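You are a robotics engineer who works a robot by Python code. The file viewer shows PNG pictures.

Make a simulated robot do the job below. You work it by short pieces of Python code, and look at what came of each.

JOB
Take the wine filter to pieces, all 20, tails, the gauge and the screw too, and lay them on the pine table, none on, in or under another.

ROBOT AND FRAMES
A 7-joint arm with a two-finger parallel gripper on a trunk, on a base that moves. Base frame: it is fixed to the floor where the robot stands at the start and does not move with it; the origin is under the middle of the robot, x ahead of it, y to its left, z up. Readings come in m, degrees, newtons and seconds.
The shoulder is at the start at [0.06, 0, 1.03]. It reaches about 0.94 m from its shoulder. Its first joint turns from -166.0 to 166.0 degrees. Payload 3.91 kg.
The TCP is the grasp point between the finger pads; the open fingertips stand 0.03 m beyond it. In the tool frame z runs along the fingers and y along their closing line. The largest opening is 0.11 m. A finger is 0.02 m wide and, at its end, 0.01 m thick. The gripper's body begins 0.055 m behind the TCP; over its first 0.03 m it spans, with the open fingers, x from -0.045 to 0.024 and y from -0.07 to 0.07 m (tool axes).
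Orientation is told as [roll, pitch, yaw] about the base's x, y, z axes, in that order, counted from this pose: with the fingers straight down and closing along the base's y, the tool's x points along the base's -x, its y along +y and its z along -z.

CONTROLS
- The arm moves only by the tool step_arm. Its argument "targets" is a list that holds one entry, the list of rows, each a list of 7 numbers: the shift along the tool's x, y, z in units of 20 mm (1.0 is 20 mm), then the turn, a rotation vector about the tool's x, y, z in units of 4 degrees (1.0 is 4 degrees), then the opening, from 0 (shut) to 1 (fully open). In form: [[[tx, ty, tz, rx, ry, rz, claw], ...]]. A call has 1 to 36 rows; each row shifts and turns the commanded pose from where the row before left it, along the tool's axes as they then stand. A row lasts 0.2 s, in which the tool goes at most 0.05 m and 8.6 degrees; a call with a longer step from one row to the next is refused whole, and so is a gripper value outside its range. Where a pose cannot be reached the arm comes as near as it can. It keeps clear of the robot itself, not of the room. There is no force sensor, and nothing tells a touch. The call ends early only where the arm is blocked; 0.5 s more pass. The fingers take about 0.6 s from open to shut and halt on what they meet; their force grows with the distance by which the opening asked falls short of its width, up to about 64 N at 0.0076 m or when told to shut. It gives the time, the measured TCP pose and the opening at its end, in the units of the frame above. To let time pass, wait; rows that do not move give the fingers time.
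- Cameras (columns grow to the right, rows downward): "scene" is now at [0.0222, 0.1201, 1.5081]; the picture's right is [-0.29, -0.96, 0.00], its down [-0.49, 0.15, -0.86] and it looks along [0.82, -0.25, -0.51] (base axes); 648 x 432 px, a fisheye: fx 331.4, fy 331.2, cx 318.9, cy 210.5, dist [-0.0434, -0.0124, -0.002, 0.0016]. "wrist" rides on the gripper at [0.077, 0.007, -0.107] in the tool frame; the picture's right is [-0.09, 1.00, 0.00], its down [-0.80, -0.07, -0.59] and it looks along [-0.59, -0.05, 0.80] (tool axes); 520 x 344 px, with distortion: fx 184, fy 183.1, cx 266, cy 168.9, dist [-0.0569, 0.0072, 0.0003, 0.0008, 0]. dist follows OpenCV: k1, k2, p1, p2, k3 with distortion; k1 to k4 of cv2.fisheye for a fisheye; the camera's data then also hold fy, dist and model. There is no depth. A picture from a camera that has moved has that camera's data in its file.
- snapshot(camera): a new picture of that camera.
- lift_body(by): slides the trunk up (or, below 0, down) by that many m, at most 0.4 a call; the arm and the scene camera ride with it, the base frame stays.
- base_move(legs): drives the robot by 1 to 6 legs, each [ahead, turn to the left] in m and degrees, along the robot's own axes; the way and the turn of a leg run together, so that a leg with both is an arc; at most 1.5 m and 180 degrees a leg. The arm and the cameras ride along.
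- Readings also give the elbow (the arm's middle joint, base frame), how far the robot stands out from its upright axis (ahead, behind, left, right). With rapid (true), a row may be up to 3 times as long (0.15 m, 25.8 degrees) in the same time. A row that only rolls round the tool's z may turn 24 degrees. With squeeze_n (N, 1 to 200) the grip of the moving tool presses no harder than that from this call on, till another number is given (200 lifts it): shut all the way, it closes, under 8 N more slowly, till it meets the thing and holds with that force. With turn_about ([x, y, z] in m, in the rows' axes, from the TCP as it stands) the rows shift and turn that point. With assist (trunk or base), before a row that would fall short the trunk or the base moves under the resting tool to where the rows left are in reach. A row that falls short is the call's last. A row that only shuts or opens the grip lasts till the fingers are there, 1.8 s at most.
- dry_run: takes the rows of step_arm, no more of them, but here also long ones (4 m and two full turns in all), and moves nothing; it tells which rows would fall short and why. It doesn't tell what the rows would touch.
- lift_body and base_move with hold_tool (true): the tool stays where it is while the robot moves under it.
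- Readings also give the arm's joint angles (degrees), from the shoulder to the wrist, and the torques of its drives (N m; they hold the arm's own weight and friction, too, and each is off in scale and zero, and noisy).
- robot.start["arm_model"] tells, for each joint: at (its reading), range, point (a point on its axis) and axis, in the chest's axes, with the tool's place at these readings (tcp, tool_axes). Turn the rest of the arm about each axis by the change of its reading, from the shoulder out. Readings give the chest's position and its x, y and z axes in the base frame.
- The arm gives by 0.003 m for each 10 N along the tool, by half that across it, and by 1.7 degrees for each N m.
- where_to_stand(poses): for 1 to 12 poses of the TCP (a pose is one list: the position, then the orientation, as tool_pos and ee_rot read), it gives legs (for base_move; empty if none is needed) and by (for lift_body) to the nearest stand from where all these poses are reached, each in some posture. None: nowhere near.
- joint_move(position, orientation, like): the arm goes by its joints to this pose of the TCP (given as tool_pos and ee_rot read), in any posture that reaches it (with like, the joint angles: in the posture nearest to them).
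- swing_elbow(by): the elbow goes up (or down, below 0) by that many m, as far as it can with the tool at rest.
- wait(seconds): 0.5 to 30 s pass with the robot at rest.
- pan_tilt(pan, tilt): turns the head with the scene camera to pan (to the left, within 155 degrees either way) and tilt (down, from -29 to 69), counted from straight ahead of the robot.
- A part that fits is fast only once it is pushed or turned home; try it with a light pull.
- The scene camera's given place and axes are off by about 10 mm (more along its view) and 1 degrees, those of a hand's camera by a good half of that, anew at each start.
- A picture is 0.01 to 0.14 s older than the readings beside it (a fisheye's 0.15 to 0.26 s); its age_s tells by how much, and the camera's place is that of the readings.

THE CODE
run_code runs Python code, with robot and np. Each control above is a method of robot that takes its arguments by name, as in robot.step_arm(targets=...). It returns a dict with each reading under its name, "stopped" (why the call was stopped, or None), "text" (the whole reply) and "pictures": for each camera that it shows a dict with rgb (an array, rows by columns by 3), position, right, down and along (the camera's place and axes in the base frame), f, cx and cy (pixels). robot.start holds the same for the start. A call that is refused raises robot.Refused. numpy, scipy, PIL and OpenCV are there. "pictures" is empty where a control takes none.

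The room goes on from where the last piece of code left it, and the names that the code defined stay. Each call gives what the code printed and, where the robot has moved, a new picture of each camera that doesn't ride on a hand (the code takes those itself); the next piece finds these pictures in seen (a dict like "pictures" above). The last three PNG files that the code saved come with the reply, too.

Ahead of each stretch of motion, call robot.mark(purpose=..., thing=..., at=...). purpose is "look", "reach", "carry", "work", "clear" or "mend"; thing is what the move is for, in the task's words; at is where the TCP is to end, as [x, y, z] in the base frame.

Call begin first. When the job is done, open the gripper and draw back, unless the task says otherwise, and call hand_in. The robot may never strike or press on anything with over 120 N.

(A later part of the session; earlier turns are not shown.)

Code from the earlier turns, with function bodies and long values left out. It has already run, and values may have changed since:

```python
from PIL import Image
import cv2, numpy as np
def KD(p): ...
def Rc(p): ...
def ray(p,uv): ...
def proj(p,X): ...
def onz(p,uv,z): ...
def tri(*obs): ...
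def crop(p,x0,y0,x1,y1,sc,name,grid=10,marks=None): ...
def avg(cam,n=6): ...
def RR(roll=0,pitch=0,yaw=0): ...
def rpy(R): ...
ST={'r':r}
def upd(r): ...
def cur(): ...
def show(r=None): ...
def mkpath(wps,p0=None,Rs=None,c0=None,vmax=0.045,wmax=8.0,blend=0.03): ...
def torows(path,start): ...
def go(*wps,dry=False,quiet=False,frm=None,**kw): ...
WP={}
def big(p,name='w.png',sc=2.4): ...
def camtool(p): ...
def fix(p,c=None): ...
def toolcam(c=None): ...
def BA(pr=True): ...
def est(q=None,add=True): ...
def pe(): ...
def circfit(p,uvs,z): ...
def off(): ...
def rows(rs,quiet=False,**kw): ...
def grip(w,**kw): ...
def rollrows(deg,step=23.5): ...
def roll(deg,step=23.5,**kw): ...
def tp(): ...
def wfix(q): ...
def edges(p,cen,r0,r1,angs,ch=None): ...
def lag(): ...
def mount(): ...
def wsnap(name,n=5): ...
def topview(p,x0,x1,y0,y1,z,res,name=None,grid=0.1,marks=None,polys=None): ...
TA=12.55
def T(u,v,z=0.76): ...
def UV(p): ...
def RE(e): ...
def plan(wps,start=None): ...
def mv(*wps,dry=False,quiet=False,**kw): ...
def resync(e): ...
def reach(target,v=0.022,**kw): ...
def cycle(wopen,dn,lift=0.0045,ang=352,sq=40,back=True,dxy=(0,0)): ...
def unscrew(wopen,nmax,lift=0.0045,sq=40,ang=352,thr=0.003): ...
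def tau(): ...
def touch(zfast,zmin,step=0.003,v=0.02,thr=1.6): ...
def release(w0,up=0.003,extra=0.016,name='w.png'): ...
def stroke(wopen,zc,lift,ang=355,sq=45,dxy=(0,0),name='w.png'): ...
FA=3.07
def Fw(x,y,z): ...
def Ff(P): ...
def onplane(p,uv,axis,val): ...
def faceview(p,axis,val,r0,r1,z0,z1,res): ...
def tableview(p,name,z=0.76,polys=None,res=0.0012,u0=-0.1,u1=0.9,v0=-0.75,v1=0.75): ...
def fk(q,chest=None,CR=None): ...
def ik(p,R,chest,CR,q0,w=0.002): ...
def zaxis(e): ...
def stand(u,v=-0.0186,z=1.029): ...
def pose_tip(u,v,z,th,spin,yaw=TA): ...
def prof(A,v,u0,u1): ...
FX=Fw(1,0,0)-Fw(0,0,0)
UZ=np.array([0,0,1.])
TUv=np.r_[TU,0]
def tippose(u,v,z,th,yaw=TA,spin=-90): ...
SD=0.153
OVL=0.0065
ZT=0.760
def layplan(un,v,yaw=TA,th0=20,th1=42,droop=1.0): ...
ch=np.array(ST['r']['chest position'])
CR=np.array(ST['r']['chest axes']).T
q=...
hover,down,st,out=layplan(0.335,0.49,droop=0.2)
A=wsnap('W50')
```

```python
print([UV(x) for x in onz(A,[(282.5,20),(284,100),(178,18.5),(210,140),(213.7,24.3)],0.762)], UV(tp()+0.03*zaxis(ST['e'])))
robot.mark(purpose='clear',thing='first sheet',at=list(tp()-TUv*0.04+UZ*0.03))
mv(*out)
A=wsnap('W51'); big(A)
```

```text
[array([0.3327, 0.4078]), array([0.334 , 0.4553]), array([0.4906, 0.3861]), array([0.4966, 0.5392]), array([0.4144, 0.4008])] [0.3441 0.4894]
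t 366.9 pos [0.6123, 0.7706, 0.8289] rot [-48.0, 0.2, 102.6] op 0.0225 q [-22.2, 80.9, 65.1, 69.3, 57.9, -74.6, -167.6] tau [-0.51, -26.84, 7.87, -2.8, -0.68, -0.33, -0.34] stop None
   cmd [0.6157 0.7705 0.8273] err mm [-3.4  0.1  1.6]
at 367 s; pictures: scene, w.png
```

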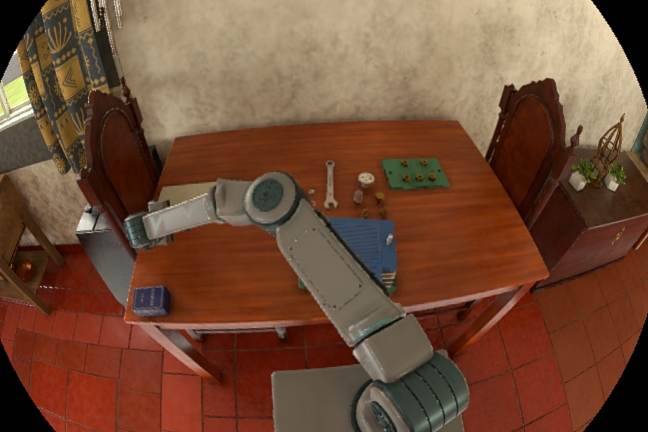

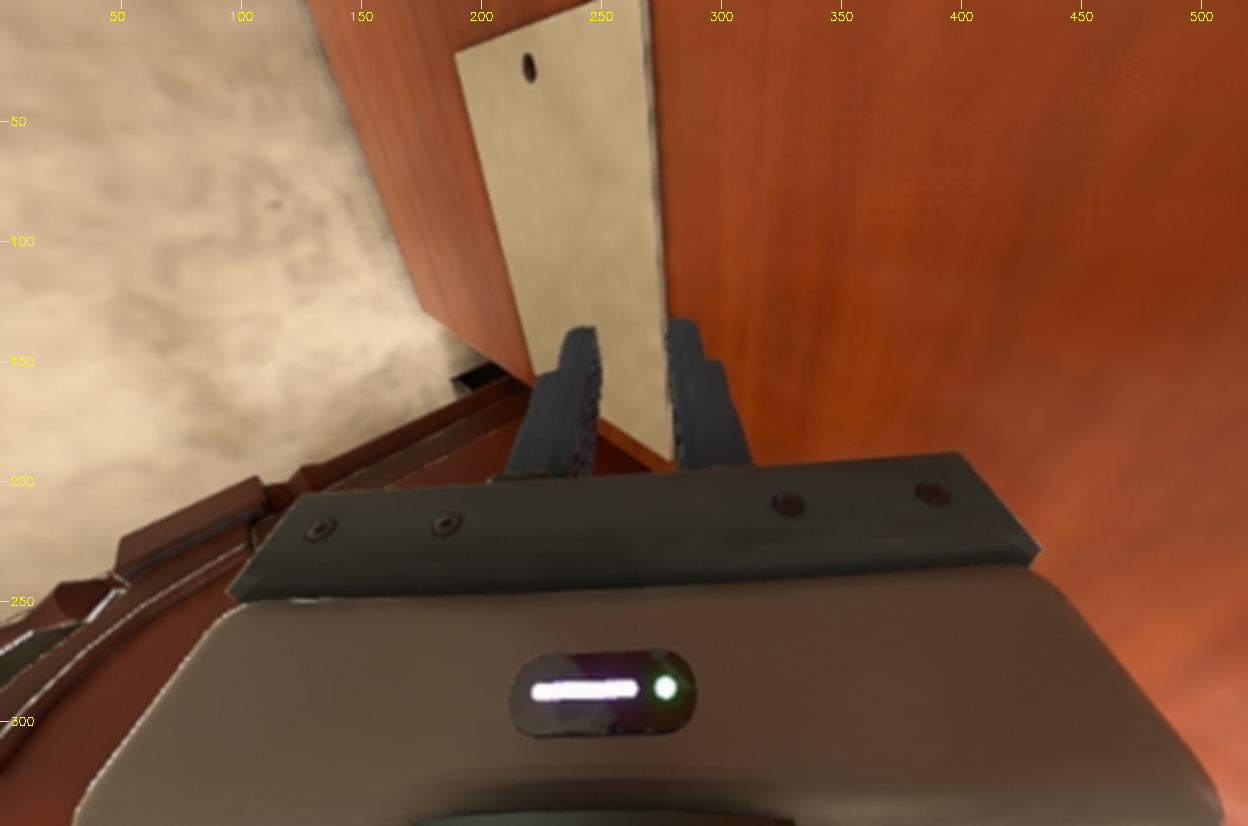

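```python
print([UV(x) for x in onz(A,[(189,22),(279,191),(267.5,20)],0.764)])
TABX=-0.084; TABY=0.0518
robot.mark(purpose='reach',thing='first plate',at=list(Fw(TABX,-TABY,0.8835)))
wps=[dict(p=T(0.2,0.36,0.945),e=[TA,-25,-60],c=0.04),dict(p=Fw(TABX,-TABY,0.95),e=[FA,0,0],c=0.052),dict(p=Fw(TABX,-TABY,0.915),v=0.02)]
r=mv(*wps,dry=True)
if 'every row' in r['text']:
    mv(*wps); A=wsnap('W52')
    crop(A,150,40,380,205,5,'w.png',marks=proj(A,np.array([Fw(x,y,0.8655) for x in (-0.0985,-0.069) for y in (-0.0688,-0.0348)]+[Fw(-0.069,y,0.8655) for y in (-0.104,0,0.03)])))
```

```text
[array([0.4923, 0.3867]), array([0.3387, 0.5938]), array([0.339 , 0.4043])]
17 every row is in reach
t 370.8 pos [0.4925, 0.2119, 0.916] rot [-0.1, 0.1, 3.2] op 0.0521 q [69.1, 79.8, 104.1, 140.2, 107.2, -91.1, -98.0] tau [0.02, -15.93, 7.65, -2.26, 0.06, -0.13, -0.29] stop None
   cmd [0.4931 0.2141 0.915 ] err mm [-0.6 -2.2  1. ]
at 371 s; pictures: scene, w.png
```

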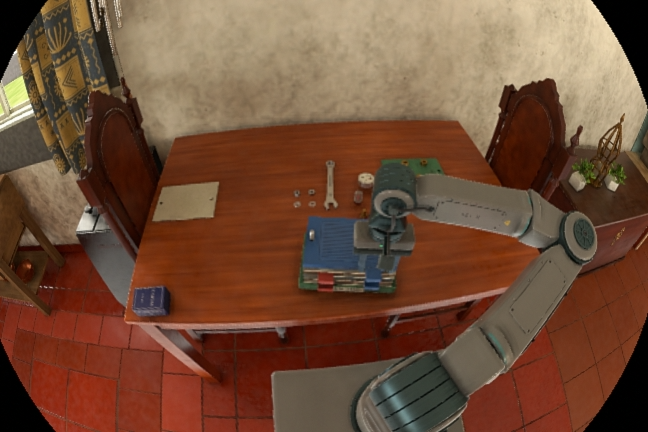

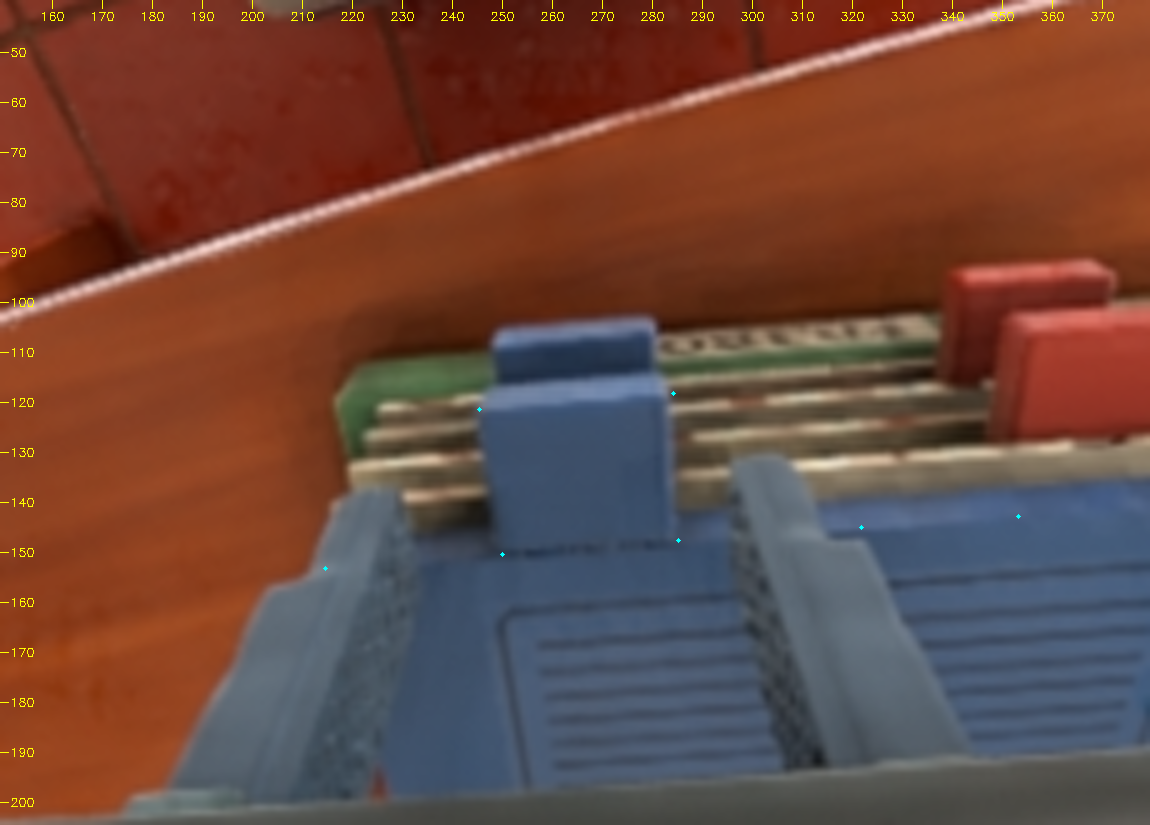

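```python
print(ST['r']['elbow'],UV(ST['r']['elbow']))
mv(dict(p=Fw(TABX+0.0003,-TABY+0.0008,0.8828),v=0.012))
grip(0)
B=wsnap('W53')
robot.mark(purpose='carry',thing='first plate',at=list(T(0.40,0.213,0.792)))
mv(dict(d=UZ*0.010,v=0.004))
A=wsnap('W54'); crop(B,150,60,420,205,4,'w0.png'); crop(A,150,60,420,205,4,'w.png')
```

```text
[0.426, -0.1337, 1.1032] [-0.0951 -0.3514]
t 371.8 pos [0.4914, 0.2129, 0.8828] rot [-0.2, 0.1, 3.2] op 0.0521 q [68.7, 81.5, 98.6, 141.5, 102.0, -88.7, -97.2] tau [-0.18, -15.81, 7.48, -1.08, 0.02, -0.06, -0.25] stop None
   cmd [0.4934 0.2149 0.8828] err mm [-2. -2.  0.]
t 372.5 pos [0.4914, 0.2129, 0.8828] rot [-0.2, 0.1, 3.2] op 0.0345 q [68.7, 81.5, 98.6, 141.6, 101.9, -88.7, -97.2] tau [0.19, -15.93, 7.49, -1.37, 0.06, -0.1, -0.28] stop None
t 373.5 pos [0.4921, 0.212, 0.8933] rot [0.0, 0.3, 3.1] op 0.0345 q [68.8, 81.2, 100.5, 140.8, 104.0, -89.8, -97.6] tau [0.2, -16.1, 8.47, -1.68, -0.1, 0.02, -0.31] stop None
   cmd [0.4934 0.2149 0.8928] err mm [-1.3 -2.9  0.5]
at 374 s; pictures: scene, w0.png, w.png
```

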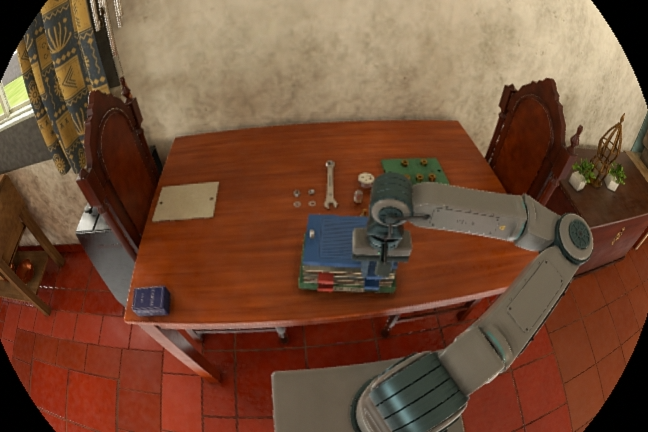

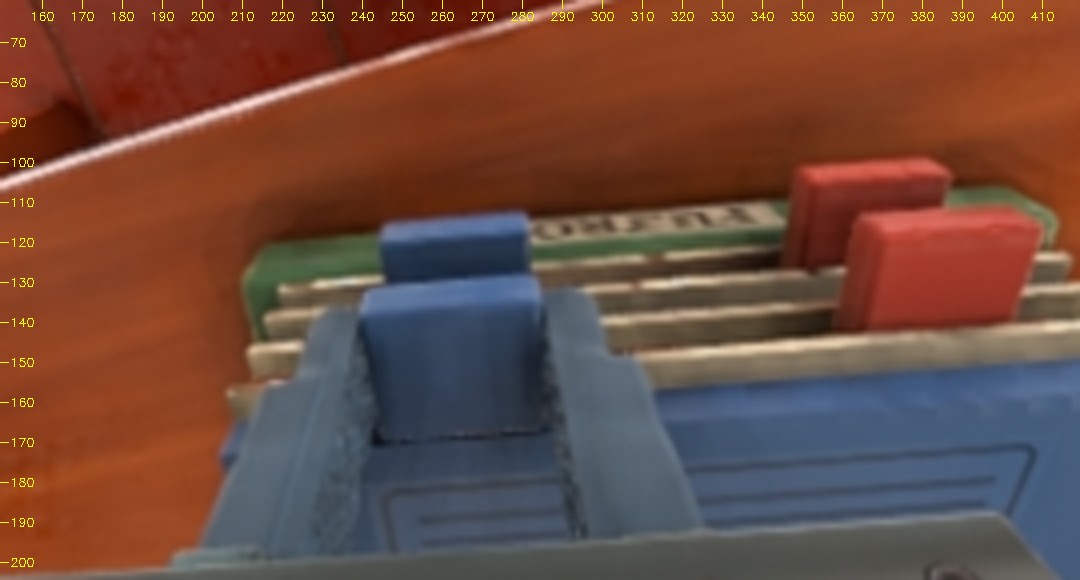

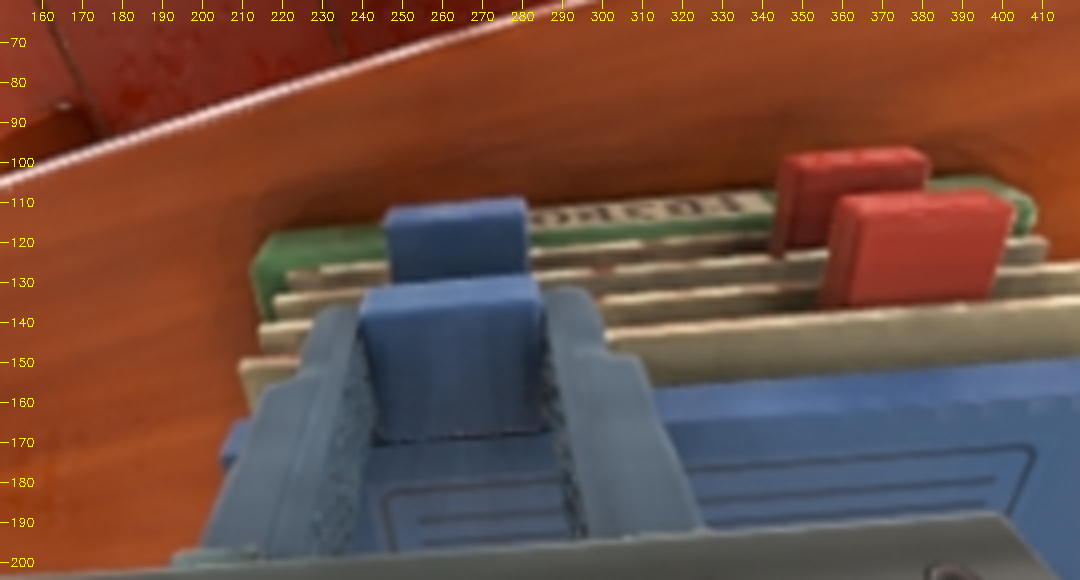

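```python
mv(dict(d=UZ*0.04,v=0.008),dict(d=UZ*0.022,v=0.02))
def ikpath(wps,w=0.02):
    ch=np.array(ST['r']['chest position']); CR=np.array(ST['r']['chest axes']).T; q=np.array(ST['r']['joint angles']); path,_=plan(wps)
    for p,R,c in path[::-1][::3][::-1]:
        q,err=ik(p,R,ch,CR,q,w=w); el=fk(q)[2][3]; print(q.round(0),round(err,2),UV(el).round(2),el[2].round(3))
wps=[dict(p=T(0.27,0.17,0.95),yaw=10,v=0.04),dict(p=T(0.395,0.213,0.87),yaw=TA,v=0.04),dict(p=T(0.399,0.213,0.82),v=0.025)]
mv(*wps,dry=True); ikpath(wps)
```

```text
t 375.4 pos [0.4925, 0.2137, 0.9555] rot [0.1, 0.2, 3.2] op 0.0345 q [69.3, 77.0, 109.4, 137.8, 113.2, -92.8, -99.2] tau [-0.27, -16.35, 8.42, -3.09, -0.01, 0.05, -0.23] stop None
   cmd [0.4934 0.2149 0.9548] err mm [-0.9 -1.2  0.7]
15 every row is in reach
[  51.   76.  102.  122.  109.  -92. -100.] 0.0 [-0.   -0.28] 1.132
[  35.   76.   97.  103.  105.  -93. -106.] 0.0 [ 0.06 -0.19] 1.126
[  20.   79.   92.   80.  101.  -94. -117.] 0.01 [ 0.1  -0.11] 1.106
[   4.   85.   87.   48.   96.  -91. -136.] 0.01 [ 0.12 -0.  ] 1.063
[   3.   89.   85.   47.   94.  -88. -137.] 0.0 [0.12 0.  ] 1.037
at 375 s; pictures: scene
```

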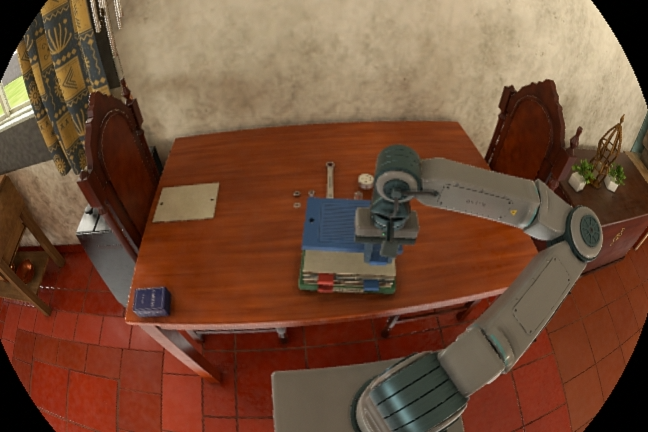

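```python
mv(*wps[:2]); print(ST['r']['elbow'])
if ST['r']['elbow'][2]>1.03:
    ov=touch(0.795,0.783,step=0.003,v=0.02,thr=2.5); print(ov,ST['r']['elbow'],UV(tp()))
    A=wsnap('W55'); big(A)
```

```text
t 378.2 pos [0.7791, 0.522, 0.8715] rot [-0.2, -0.2, 12.7] op 0.0345 q [4.5, 83.5, 85.8, 49.4, 97.4, -91.2, -135.2] tau [-0.16, -29.7, 8.06, -0.73, -0.03, 0.15, -0.26] stop None
   cmd [0.7818 0.5237 0.87  ] err mm [-2.7 -1.7  1.5]
[0.5594, 0.2484, 1.0637]
z 0.7952 lag -0.2 [  0.59 -30.23   7.76  -0.47  -0.05   0.18  -0.25]
z 0.7917 lag 0.3 [  0.25 -30.24   7.97  -0.5   -0.03   0.16  -0.28]
z 0.7907 lag -1.7 [ -0.54 -28.55   6.88  -0.71  -0.17  -0.08  -0.24]
z 0.7907 lag -4.7 [  0.   -24.12   5.39  -0.84  -0.24   0.34  -0.35]
0.0044999999999999485 [0.5593, 0.2468, 1.0259] [0.393 0.212]
at 381 s; pictures: scene, w.png
```

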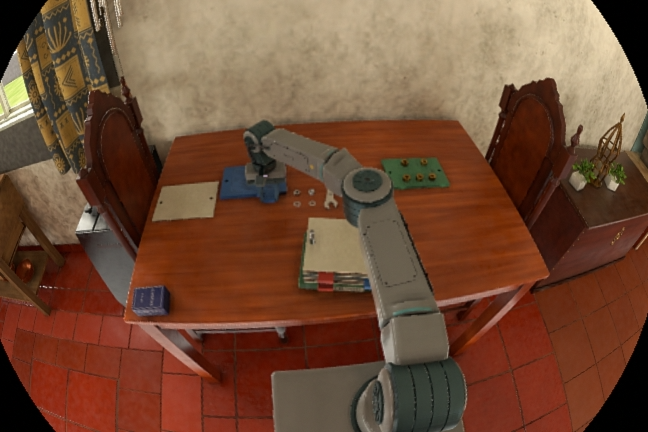

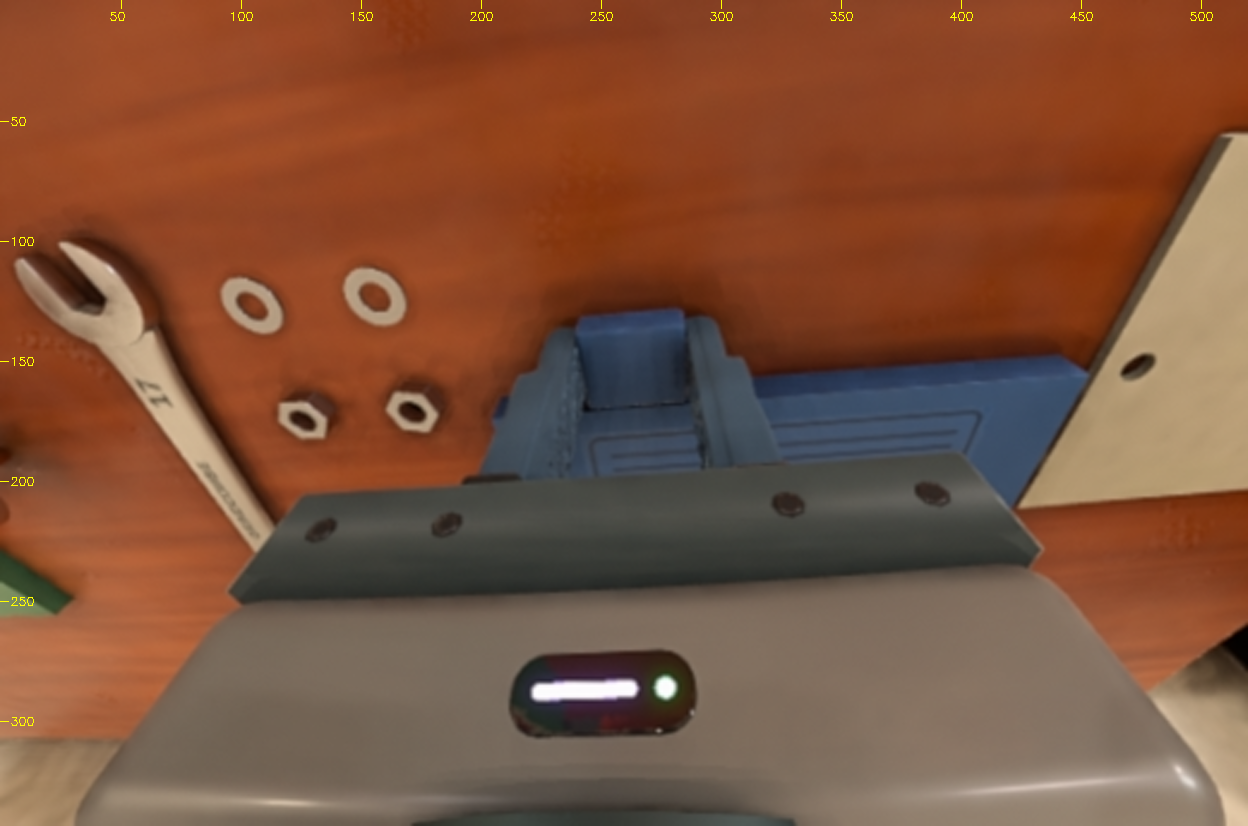

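```python
robot.mark(purpose='clear',thing='first plate',at=list(T(0.385,0.24,0.91)))
mv(dict(d=UZ*0.004,c=0.042,n=2),dict(d=UZ*0.004,c=0.05,n=1),dict(d=UZ*0.03,v=0.03),dict(p=T(0.38,0.24,0.91)))
ZS={k:0.8672-0.018*(k-1) for k in range(1,6)}
robot.mark(purpose='reach',thing='second sheet',at=list(Fw(-0.1005,0,ZS[2])))
r=upd(robot.base_move(legs=[[-0.208,0]])); show(r); print(UV(r['robot x, y, heading']),r['robot x, y, heading'],UV(tp()))
resync([rpy(cur()[1])[2],0,0]); ST['cmd']=(cur()[0],RE(ST['e']))
wps=[dict(p=Fw(-0.075,0.215,0.885),e=[7,-50,-55],c=0.025),dict(p=Fw(-0.118,0.11,0.88),e=[FA,-84,-88],c=0.014),dict(p=Fw(-0.122,0.012,0.874),e=[FA,-90,-90],c=0.012),dict(p=Fw(-0.122,0,ZS[2]+0.001),v=0.014)]
r=mv(*wps,dry=True); ikpath(wps)
```

```text
t 382.5 pos [0.7602, 0.5462, 0.9116] rot [-0.1, 0.1, 12.6] op 0.0502 q [1.9, 79.8, 85.5, 48.8, 100.6, -93.5, -133.2] tau [-0.29, -27.99, 6.99, -1.32, 0.12, -0.18, -0.33] stop None
   cmd [0.7613 0.5468 0.91  ] err mm [-1.1 -0.6  1.6]
t 384.3 pos [0.5543, 0.5003, 0.9117] rot [-0.2, 0.1, 12.8] op 0.0502 q [2.0, 79.8, 85.5, 49.0, 100.6, -93.4, -133.1] tau [-0.05, -28.06, 7.08, -1.04, 0.11, -0.16, -0.26] stop None
[-0.5302 -0.0208] [-0.0705, 0.0945, 13.0] [0.1679 0.2395]
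20 every row is in reach
[  10.   78.   85.   69.   93.  -84. -131.] 0.01 [-0.1  -0.04] 1.1
[  16.   75.   82.   90.   77.  -76. -130.] 0.0 [-0.11 -0.08] 1.117
[  16.   72.   75.  104.   59.  -76. -127.] 0.0 [-0.11 -0.08] 1.135
[  16.   68.   66.  117.   41.  -84. -124.] 0.0 [-0.12 -0.08] 1.155
[  13.   65.   53.  127.   26.  -98. -124.] 0.0 [-0.12 -0.07] 1.165
[  17.   64.   41.  135.   13. -108. -122.] 0.0 [-0.13 -0.09] 1.167
[  19.   66.   33.  136.    5. -111. -119.] 0.0 [-0.12 -0.11] 1.148
at 384 s; pictures: scene
```

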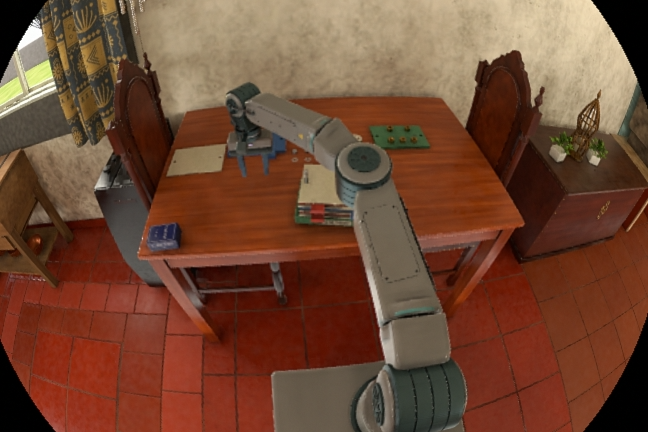

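```python
from scipy.ndimage import map_coordinates
def sheetz(A,z0,ys=np.arange(-0.026,-0.0149,0.002),x=-0.0765,half=0.009):
    zs=np.arange(z0-half,z0+half,0.0001); g=A['rgb'][...,1].astype(float)+0.3*A['rgb'][...,0]-0.5*A['rgb'][...,2]
    pr=np.mean([map_coordinates(g,proj(A,Fw(np.full_like(zs,x),np.full_like(zs,y),zs).T).T[::-1],order=3) for y in ys],0)
    return zs,pr
def lowedge(A,zc,**kw):
    """height of the bottom edge of the sheet whose middle is near zc"""
    zs,pr=sheetz(A,zc-0.002,half=0.0035,**kw); d=np.gradient(pr); return zs[d.argmax()]
print([lowedge(fix(WP['W44']),z) for z in (0.868,0.851,0.833,0.815)],[lowedge(fix(WP['W45']),z) for z in (0.867,0.850,0.832,0.814)])
mv(*wps); print(ST['r']['elbow'])
A=wsnap('W56'); print(Ff(tp()),lowedge(A,ZS[2]),lowedge(A,ZS[3]))
Image.fromarray(faceview(A,0,-0.0765,-0.09,0.06,0.78,0.89,0.00015)).save('a.png')
```

```text
[np.float64(0.8666999999999996), np.float64(0.8487999999999997), np.float64(0.8310999999999996), np.float64(0.8133999999999996)] [np.float64(0.8650999999999996), np.float64(0.8474999999999997), np.float64(0.8298999999999996), np.float64(0.8124999999999996)]
t 388.7 pos [0.4531, 0.2648, 0.8489] rot [-89.7, 0.1, 93.0] op 0.012 q [16.4, 64.8, 30.9, 136.0, 7.4, -110.4, -115.3] tau [0.01, -19.46, 3.93, 0.09, -0.37, -1.16, -0.31] stop None
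   cmd [0.4524 0.2638 0.8502] err mm [ 0.7  1.  -1.3]
[0.3432, 0.107, 1.1565]
[-0.1212  0.001   0.8489] 0.8464999999999997 0.8287999999999996
at 389 s; pictures: scene, a.png
```

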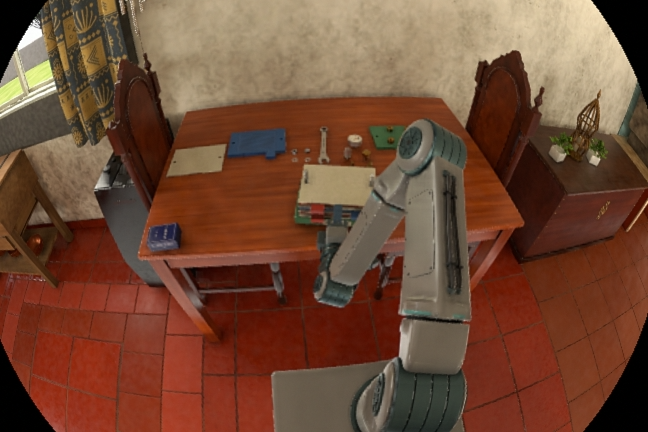

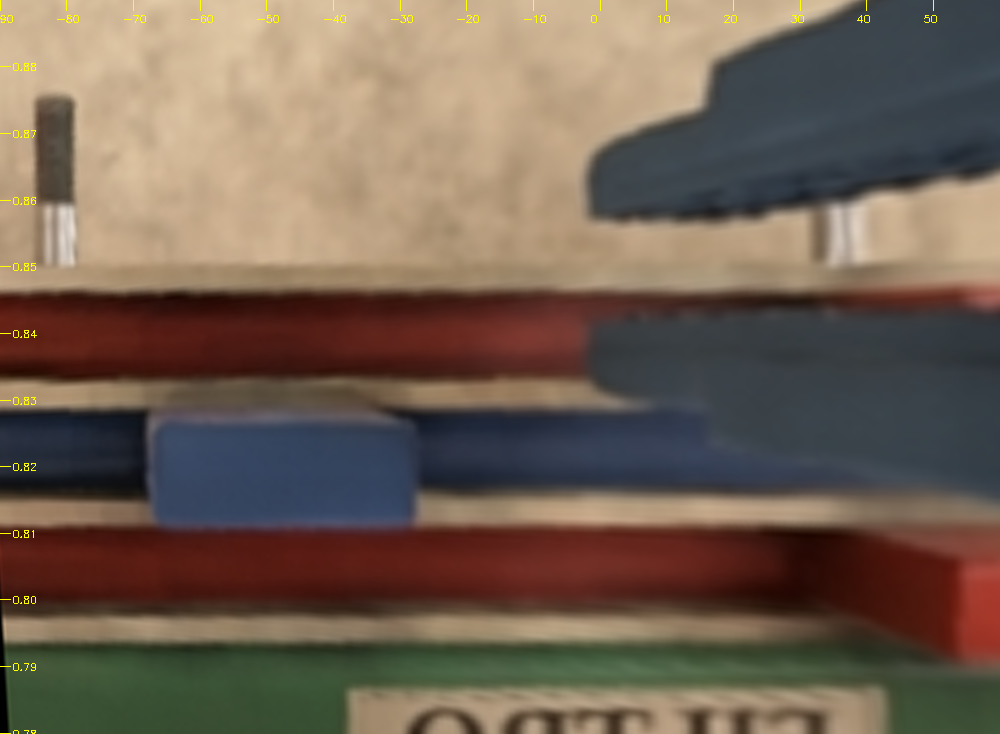

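```python
mv(dict(d=FX*0.008+UZ*0.0007,c=0.0086,cnow=True,n=2),dict(d=FX*0.0145,v=0.005))
A=wsnap('W57'); print(Ff(tp()),lowedge(A,ZS[2]))
def xest(A,k):
    """distance check from the layer pitch seen on the assumed plane"""
    return None
crop(A,205,0,355,205,5,'w.png')
print('S1 ref',WP['W46']['tool'][0][2]-lowedge(fix(WP['W46']),0.869,ys=np.arange(-0.022,-0.0149,0.002)))
```

```text
t 390.0 pos [0.473, 0.2657, 0.8521] rot [-89.9, 0.0, 93.0] op 0.0083 q [16.5, 64.0, 30.3, 132.8, 7.1, -106.7, -115.1] tau [0.51, -20.69, 3.88, 0.26, -0.46, -1.17, -0.27] stop None
   cmd [0.4748 0.265  0.8509] err mm [-1.8  0.7  1.2]
[-0.1013  0.0008  0.8521] 0.8487999999999994
S1 ref 0.0039000000000002366
at 390 s; pictures: scene, w.png
```

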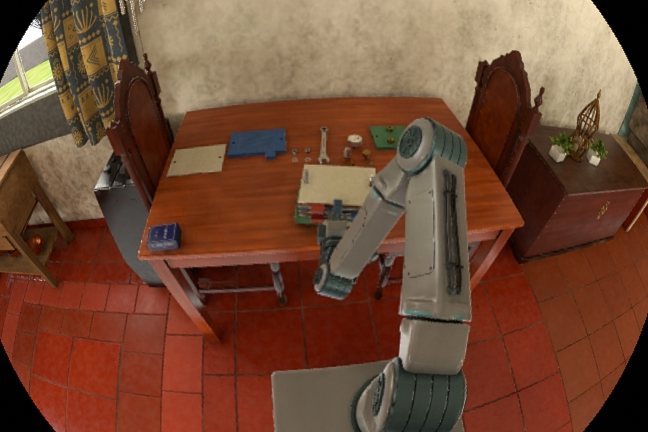

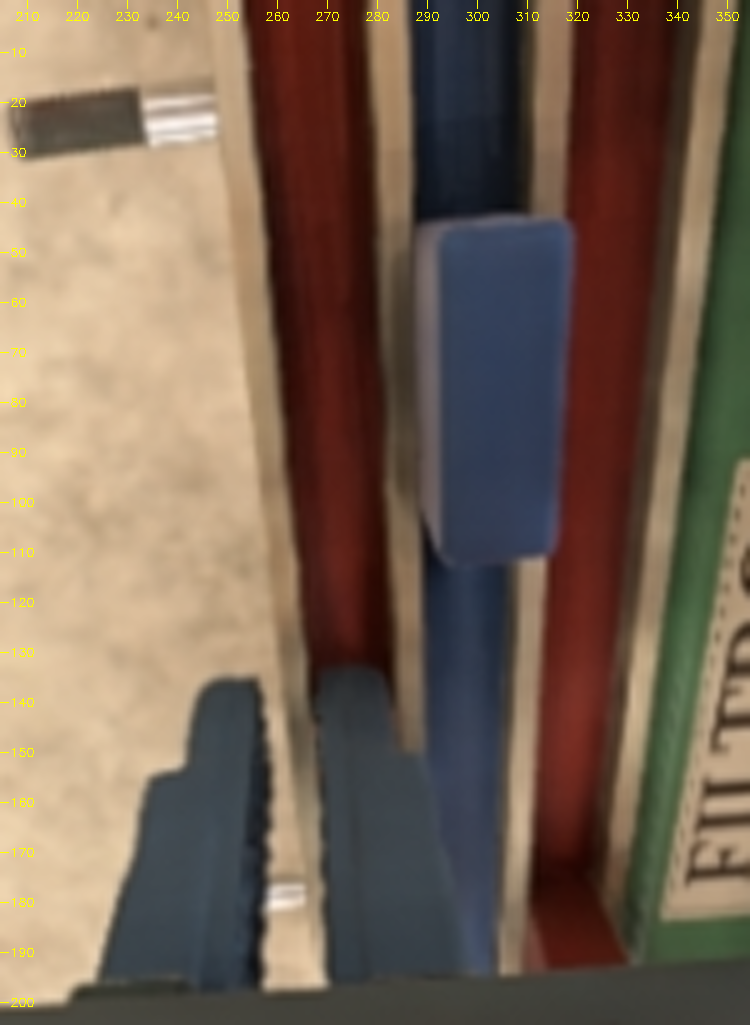

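```python
def liftsheet(name,place):
    grip(0,quiet=True); print('opening',ST['r']['opening']); assert 0.0012<ST['r']['opening']<0.005
    robot.mark(purpose='carry',thing=name,at=list(place))
    z=ST['cmd'][0][2]
    mv(dict(d=UZ*0.008-FX*0.0003,v=0.004),dict(d=UZ*(0.903-z-0.008),v=0.008),dict(d=UZ*0.018+FX*0.002,v=0.018))
    A=wsnap('lift'); crop(A,205,0,355,205,4,'w.png')
hover,down,st,out=layplan(0.22,-0.485,droop=0.2)
liftsheet('second sheet',down['p'])
wps=[dict(**tippose(0.115,-0.2,0.925,4,yaw=8),v=0.04),dict(**tippose(0.20,-0.43,0.90,12),v=0.04),dict(**hover,v=0.03)]
mv(*wps,dict(**down,v=0.009),*st,*out,dry=True); ikpath(wps+st)
```

```text
opening 0.0024
t 393.3 pos [0.477, 0.2668, 0.9203] rot [-89.8, 0.0, 93.0] op 0.0024 q [20.0, 52.6, 36.2, 137.4, 12.4, -100.2, -116.5] tau [-0.38, -19.36, 4.16, -1.39, -0.51, -1.25, -0.33] stop None
   cmd [0.4765 0.2651 0.921 ] err mm [ 0.5  1.7 -0.7]
32 every row is in reach
[  33.   47.   27.  136.   -5.  -85. -110.] 0.01 [-0.21 -0.17] 1.26
[ 43.  45.  21. 127. -23. -71. -99.] 0.01 [-0.25 -0.21] 1.269
[ 49.  49.  17. 110. -38. -57. -87.] 0.01 [-0.26 -0.24] 1.247
[ 51.  56.  13.  89. -56. -47. -68.] 0.01 [-0.25 -0.27] 1.206
[ 47.  68.   6.  65. -73. -42. -45.] 0.01 [-0.22 -0.28] 1.135
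[ 45.  76.   3.  53. -79. -41. -36.] 0.01 [-0.2  -0.28] 1.084
[ 41.  75.  -6.  50. -91. -39. -18.] 0.01 [-0.19 -0.26] 1.086
[  36.   79.  -18.   40. -103.  -42.    4.] 0.01 [-0.17 -0.25] 1.063
at 393 s; pictures: scene, w.png
```

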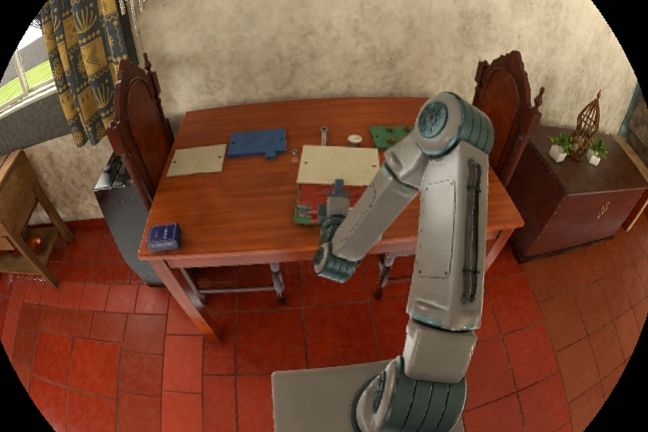

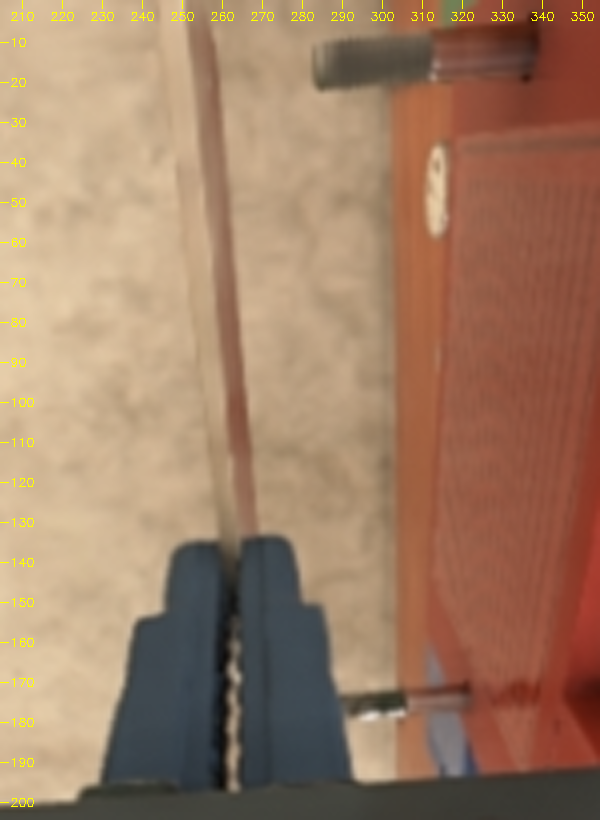

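```python
mv(*wps); print(UV(tp()),ST['r']['elbow'])
err=tp()-ST['cmd'][0]
assert np.linalg.norm(err)<0.006 and ST['r']['opening']>0.0012
mv(dict(**down,v=0.009),*st)
robot.mark(purpose='clear',thing='second sheet',at=list(tp()-TUv*0.04+UZ*0.03))
mv(*out)
A=wsnap('W58'); big(A)
```

```text
t 396.9 pos [0.7494, -0.1986, 0.8493] rot [-70.1, 0.0, 102.5] op 0.0024 q [48.3, 73.0, 9.2, 54.7, -85.0, -37.6, -35.4] tau [0.5, -30.11, 2.42, -7.45, 0.68, -0.8, -0.29] stop None
   cmd [ 0.7503 -0.1984  0.8478] err mm [-0.9 -0.2  1.5]
[ 0.2064 -0.485 ] [0.2944, -0.1025, 1.0991]
t 399.5 pos [0.7542, -0.197, 0.7968] rot [-48.0, -0.1, 102.5] op 0.0217 q [37.4, 78.6, -13.0, 39.9, -109.0, -40.3, 5.7] tau [0.36, -30.24, -0.6, -7.83, 0.55, -0.11, -0.29] stop None
   cmd [ 0.7533 -0.1977  0.7973] err mm [ 0.9  0.7 -0.5]
t 400.9 pos [0.7154, -0.2061, 0.8256] rot [-48.3, 0.1, 102.4] op 0.0217 q [40.2, 68.7, -8.2, 56.1, -106.8, -38.1, -4.8] tau [-0.16, -29.33, -0.48, -7.59, 0.51, -0.27, -0.26] stop None
   cmd [ 0.7153 -0.2061  0.8273] err mm [ 0.1  0.  -1.7]
at 401 s; pictures: scene, w.png
```

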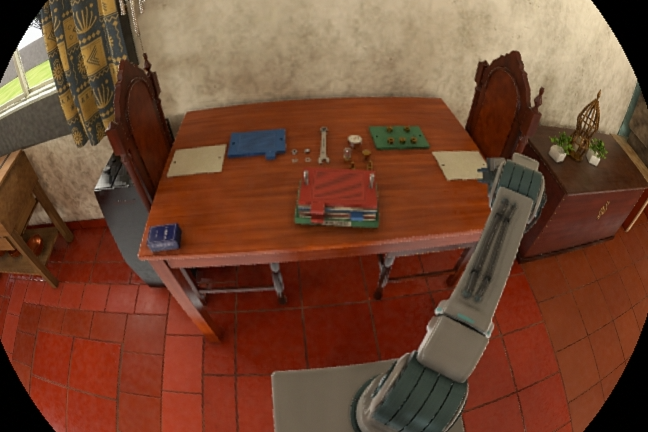

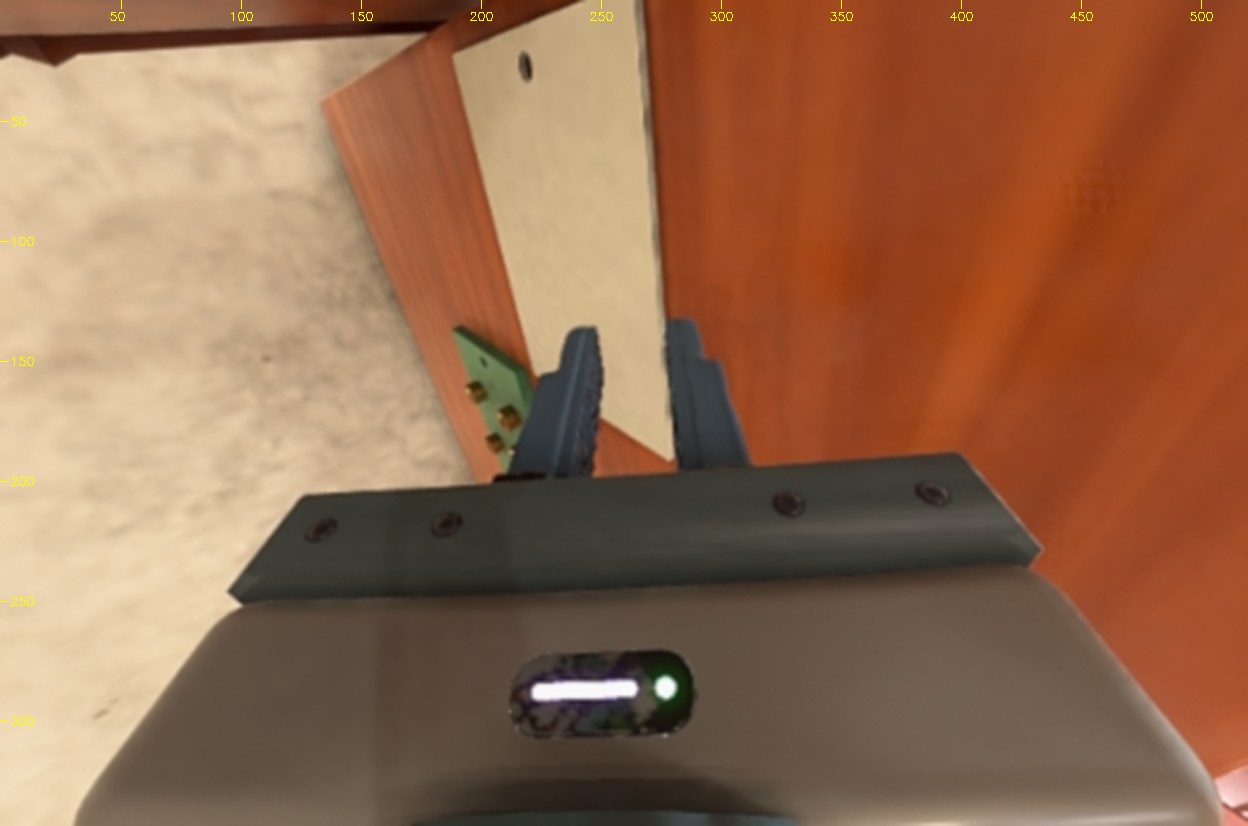

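```python
print([UV(x) for x in onz(A,[(188,22),(279,191),(267,20),(180,14),(133,42)],0.762)])
ZP={k:0.8828-0.018*(k-1) for k in range(1,5)}
wps=[dict(p=T(0.13,-0.30,0.94),e=[0,-35,-60],c=0.04),dict(p=Fw(TABX-0.01,TABY-0.02,0.945),e=[FA,0,0],c=0.052),dict(p=Fw(TABX,TABY,0.895),v=0.02)]
r=mv(*wps,dry=True); ikpath(wps)
wps2=[dict(p=T(0.11,-0.25,0.92),e=[-15,-60,-70],c=0.04),dict(p=T(0.045,-0.04,0.945),e=[8,-45,-30],c=0.05),dict(p=Fw(TABX,TABY,0.925),e=[FA,0,0],c=0.052),dict(p=Fw(TABX,TABY,0.895),v=0.02)]
r=mv(*wps2,dry=True); ikpath(wps2)
```

```text
[array([ 0.383, -0.59 ]), array([ 0.2269, -0.3832]), array([ 0.2268, -0.5715]), array([ 0.4032, -0.6019]), array([ 0.8027, -0.5993])]
18 every row is in reach
[  28.   51.  -13.   81. -106.  -29.   17.] 0.01 [-0.19 -0.18] 1.235
[   8.   40.  -29.   93. -115.  -28.   54.] 0.02 [-0.21 -0.07] 1.294
[ -16.   39.  -45.  100. -127.  -37.   94.] 0.01 [-0.21  0.03] 1.304
[ -35.   42.  -57.  101. -133.  -49.  131.] 0.01 [-0.23  0.11] 1.296
[ -48.   46.  -61.   97. -136.  -65.  164.] 0.01 [-0.26  0.18] 1.276
[ -47.   51.  -57.   95. -131.  -61.  164.] 0.0 [-0.24  0.19] 1.246
20 every row is in reach
[ 33.  54.  -9.  85. -72. -28. -26.] 0.02 [-0.2 -0.2] 1.219
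[  3.  43. -29. 111. -23. -32. -38.] 0.02 [-0.19 -0.05] 1.281
[ -8.  31. -26. 124. -10. -27. -32.] 0.0 [-0.25 -0.  ] 1.335
[-10.  20. -13. 130.  -7. -14. -19.] 0.01 [-0.31  0.  ] 1.371
[-16.  23. -14. 117.   1.  15.  -6.] 0.01 [-0.29  0.02] 1.361
[-19.  31. -13. 100.   7.  43.   7.] 0.01 [-0.25  0.05] 1.331
[-19.  37. -12.  95.  10.  48.  12.] 0.0 [-0.22  0.06] 1.305
at 401 s; pictures: scene
```

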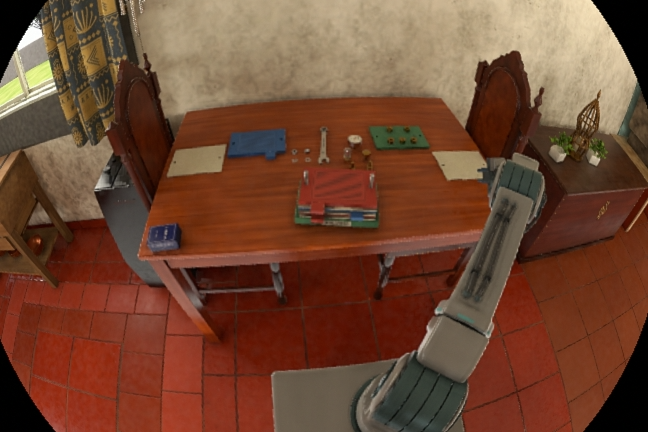

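```python
robot.mark(purpose='reach',thing='second plate',at=list(Fw(TABX,TABY,ZP[2])))
mv(*wps2); A=wsnap('W59')
def tabcheck(A,sy,zt):
    crop(A,150,40,380,205,5,'w.png',marks=proj(A,np.array([Fw(x,sy*y,zt) for x in (-0.0985,-0.069) for y in (0.0688,0.0348)]+[Fw(-0.069,sy*y,zt) for y in (0.104,0,-0.03)])))
tabcheck(A,1,0.8475)
```

```text
t 405.4 pos [0.489, 0.3191, 0.8939] rot [0.0, 0.3, 3.0] op 0.0515 q [-31.3, 40.8, -31.1, 95.1, 25.5, 51.7, -0.2] tau [0.33, -21.83, -2.92, -5.89, 0.03, -0.08, -0.32] stop None
   cmd [0.4875 0.3175 0.895 ] err mm [ 1.5  1.6 -1.1]
at 405 s; pictures: scene, w.png
```

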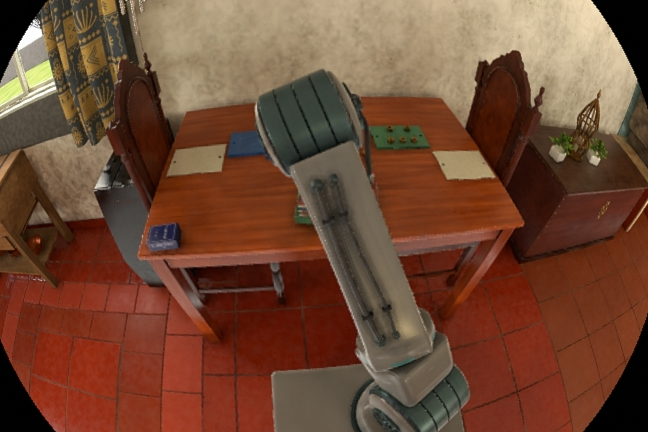

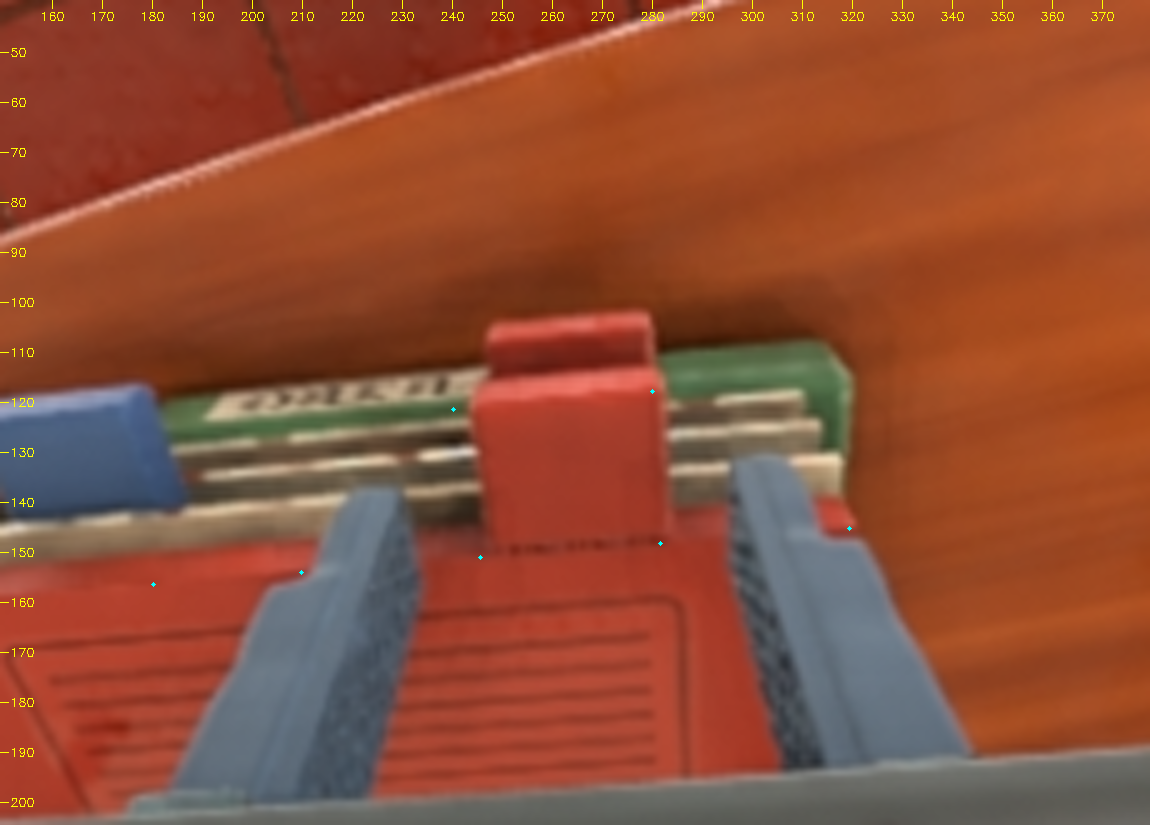

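```python
def liftplate(name,place):
    grip(0,quiet=True); print('opening',ST['r']['opening'],Ff(tp())); assert 0.03<ST['r']['opening']<0.038
    robot.mark(purpose='carry',thing=name,at=list(place))
    z=ST['cmd'][0][2]
    mv(dict(d=UZ*0.008,v=0.004),dict(d=UZ*0.02,v=0.008))
    assert abs(lag())<0.003
    mv(dict(d=UZ*(0.934-z-0.028),v=0.008),dict(d=UZ*0.02,v=0.02))
    A=wsnap('lift'); crop(A,100,60,420,205,3.5,'w.png')
mv(dict(p=Fw(TABX-0.0005,TABY+0.0012,ZP[2]+0.0003),v=0.012))
pl=T(0.038,-0.485+0.052,0.791)
liftplate('second plate',pl)
wps=[dict(p=T(0.05,-0.25,0.95),yaw=10,v=0.04),dict(p=pl+UZ*0.09,yaw=TA,v=0.04),dict(p=pl+UZ*0.03,v=0.03)]
r=mv(*wps,dry=True)
```

```text
t 406.3 pos [0.4891, 0.3185, 0.8645] rot [-0.1, 0.3, 3.0] op 0.0515 q [-30.3, 43.4, -29.4, 95.7, 26.9, 48.4, -1.0] tau [0.14, -23.12, -2.82, -5.43, 0.12, -0.17, -0.33] stop None
   cmd [0.487  0.3187 0.8651] err mm [ 2.1 -0.2 -0.6]
opening 0.0344 [-0.0825  0.0527  0.8648]
t 408.7 pos [0.4888, 0.3193, 0.8944] rot [-0.1, 0.4, 3.0] op 0.0344 q [-31.9, 41.0, -31.8, 95.0, 26.0, 51.9, -0.3] tau [-0.05, -22.46, -3.44, -6.97, -0.1, -0.21, -0.25] stop None
   cmd [0.487  0.3187 0.8931] err mm [1.8 0.6 1.3]
t 410.7 pos [0.4879, 0.3195, 0.9542] rot [-0.1, 0.3, 3.0] op 0.0344 q [-33.1, 36.2, -33.7, 92.2, 22.5, 59.0, 2.3] tau [0.56, -22.54, -3.23, -7.41, -0.17, -0.18, -0.33] stop None
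   cmd [0.487  0.3187 0.954 ] err mm [0.9 0.8 0.2]
16 every row is in reach
at 411 s; pictures: scene, w.png
```

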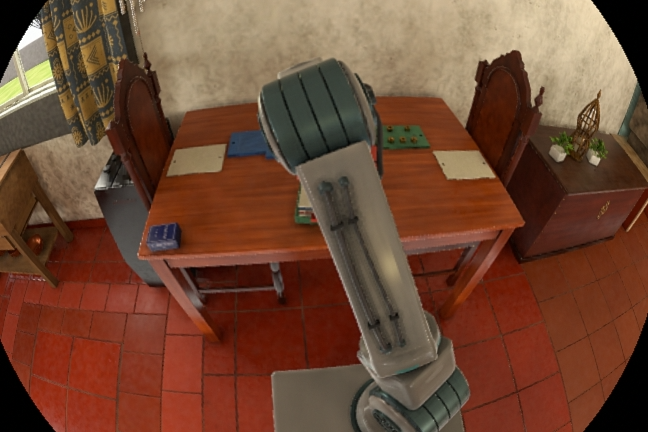

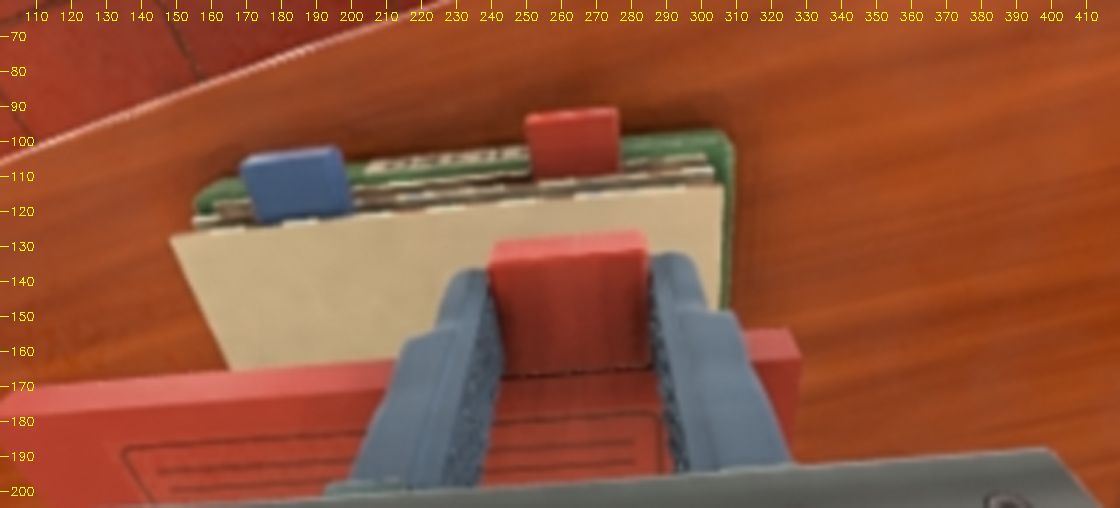

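```python
def setplate(name,wps):
    mv(*wps)
    ov=touch(0.7925,0.783,step=0.0025,v=0.015,thr=2.0); print(ov,UV(tp())); assert ov is not None
    robot.mark(purpose='clear',thing=name,at=list(tp()+UZ*0.04))
    mv(dict(d=UZ*0.002,c=0.042,n=2),dict(d=UZ*0.004,c=0.05,n=1),dict(d=UZ*0.035,v=0.035),quiet=True)
    A=wsnap('set'); big(A,'w0.png',1.6)
setplate('second plate',wps)
def re_e(yaw):
    e=ST['e']; assert abs(e[1])<1e-6; ST['e']=np.array([yaw,0,e[2]+(yaw-e[0])])
re_e(-12)
def tosheet(k,side,mid):
    z=ZS[k]
    return [mid,dict(p=Fw(-0.118,side*0.11,z+0.03),e=[FA,-82,-88],c=0.014),dict(p=Fw(-0.122,side*0.012,z+0.025),e=[FA,-90,-90],c=0.012),dict(p=Fw(-0.122,0,z+0.001),v=0.014)]
wps=tosheet(3,-1,dict(p=Fw(-0.075,-0.225,0.875),e=[-10,-52,-65],c=0.025))
r=mv(*wps,dry=True); ikpath(wps)
```

```text
t 414.4 pos [0.573, -0.1861, 0.8209] rot [-0.2, 0.0, 12.1] op 0.0344 q [25.6, 61.8, -28.0, 64.7, 28.4, 59.8, -54.3] tau [-0.17, -29.22, -3.29, -6.92, 0.11, -0.42, -0.23] stop None
   cmd [ 0.5737 -0.1844  0.821 ] err mm [-0.7 -1.7 -0.1]
z 0.7934 lag -0.9 [ -0.05 -29.78  -3.28  -6.64   0.18  -0.42  -0.32]
z 0.7909 lag -0.9 [  0.01 -27.98  -3.21  -6.74   0.12  -0.36  -0.23]
z 0.7909 lag -3.4 [  0.39 -24.55  -2.22  -5.39   0.09  -0.31  -0.24]
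0.0024999999999999467 [ 0.0372 -0.4332]
19 every row is in reach
[ 24.  54. -24.  78.  29.  48. -62.] 0.01 [-0.18 -0.16] 1.22
[ 31.  38.  -2. 107.  27.  11. -79.] 0.02 [-0.24 -0.15] 1.3
[ 34.  32.  12. 127.  10. -25. -74.] 0.01 [-0.27 -0.14] 1.324
[ 27.  36.  12. 138.   6. -56. -82.] 0.01 [-0.24 -0.12] 1.308
[ 18.  46.  10. 143.   2. -86. -91.] 0.01 [-0.18 -0.1 ] 1.259
[   7.   55.   14.  140.   11. -104.  -98.] 0.0 [-0.14 -0.05] 1.208
[   2.   62.   17.  135.   16. -109. -100.] 0.0 [-0.12 -0.02] 1.167
at 418 s; pictures: scene, w0.png
```

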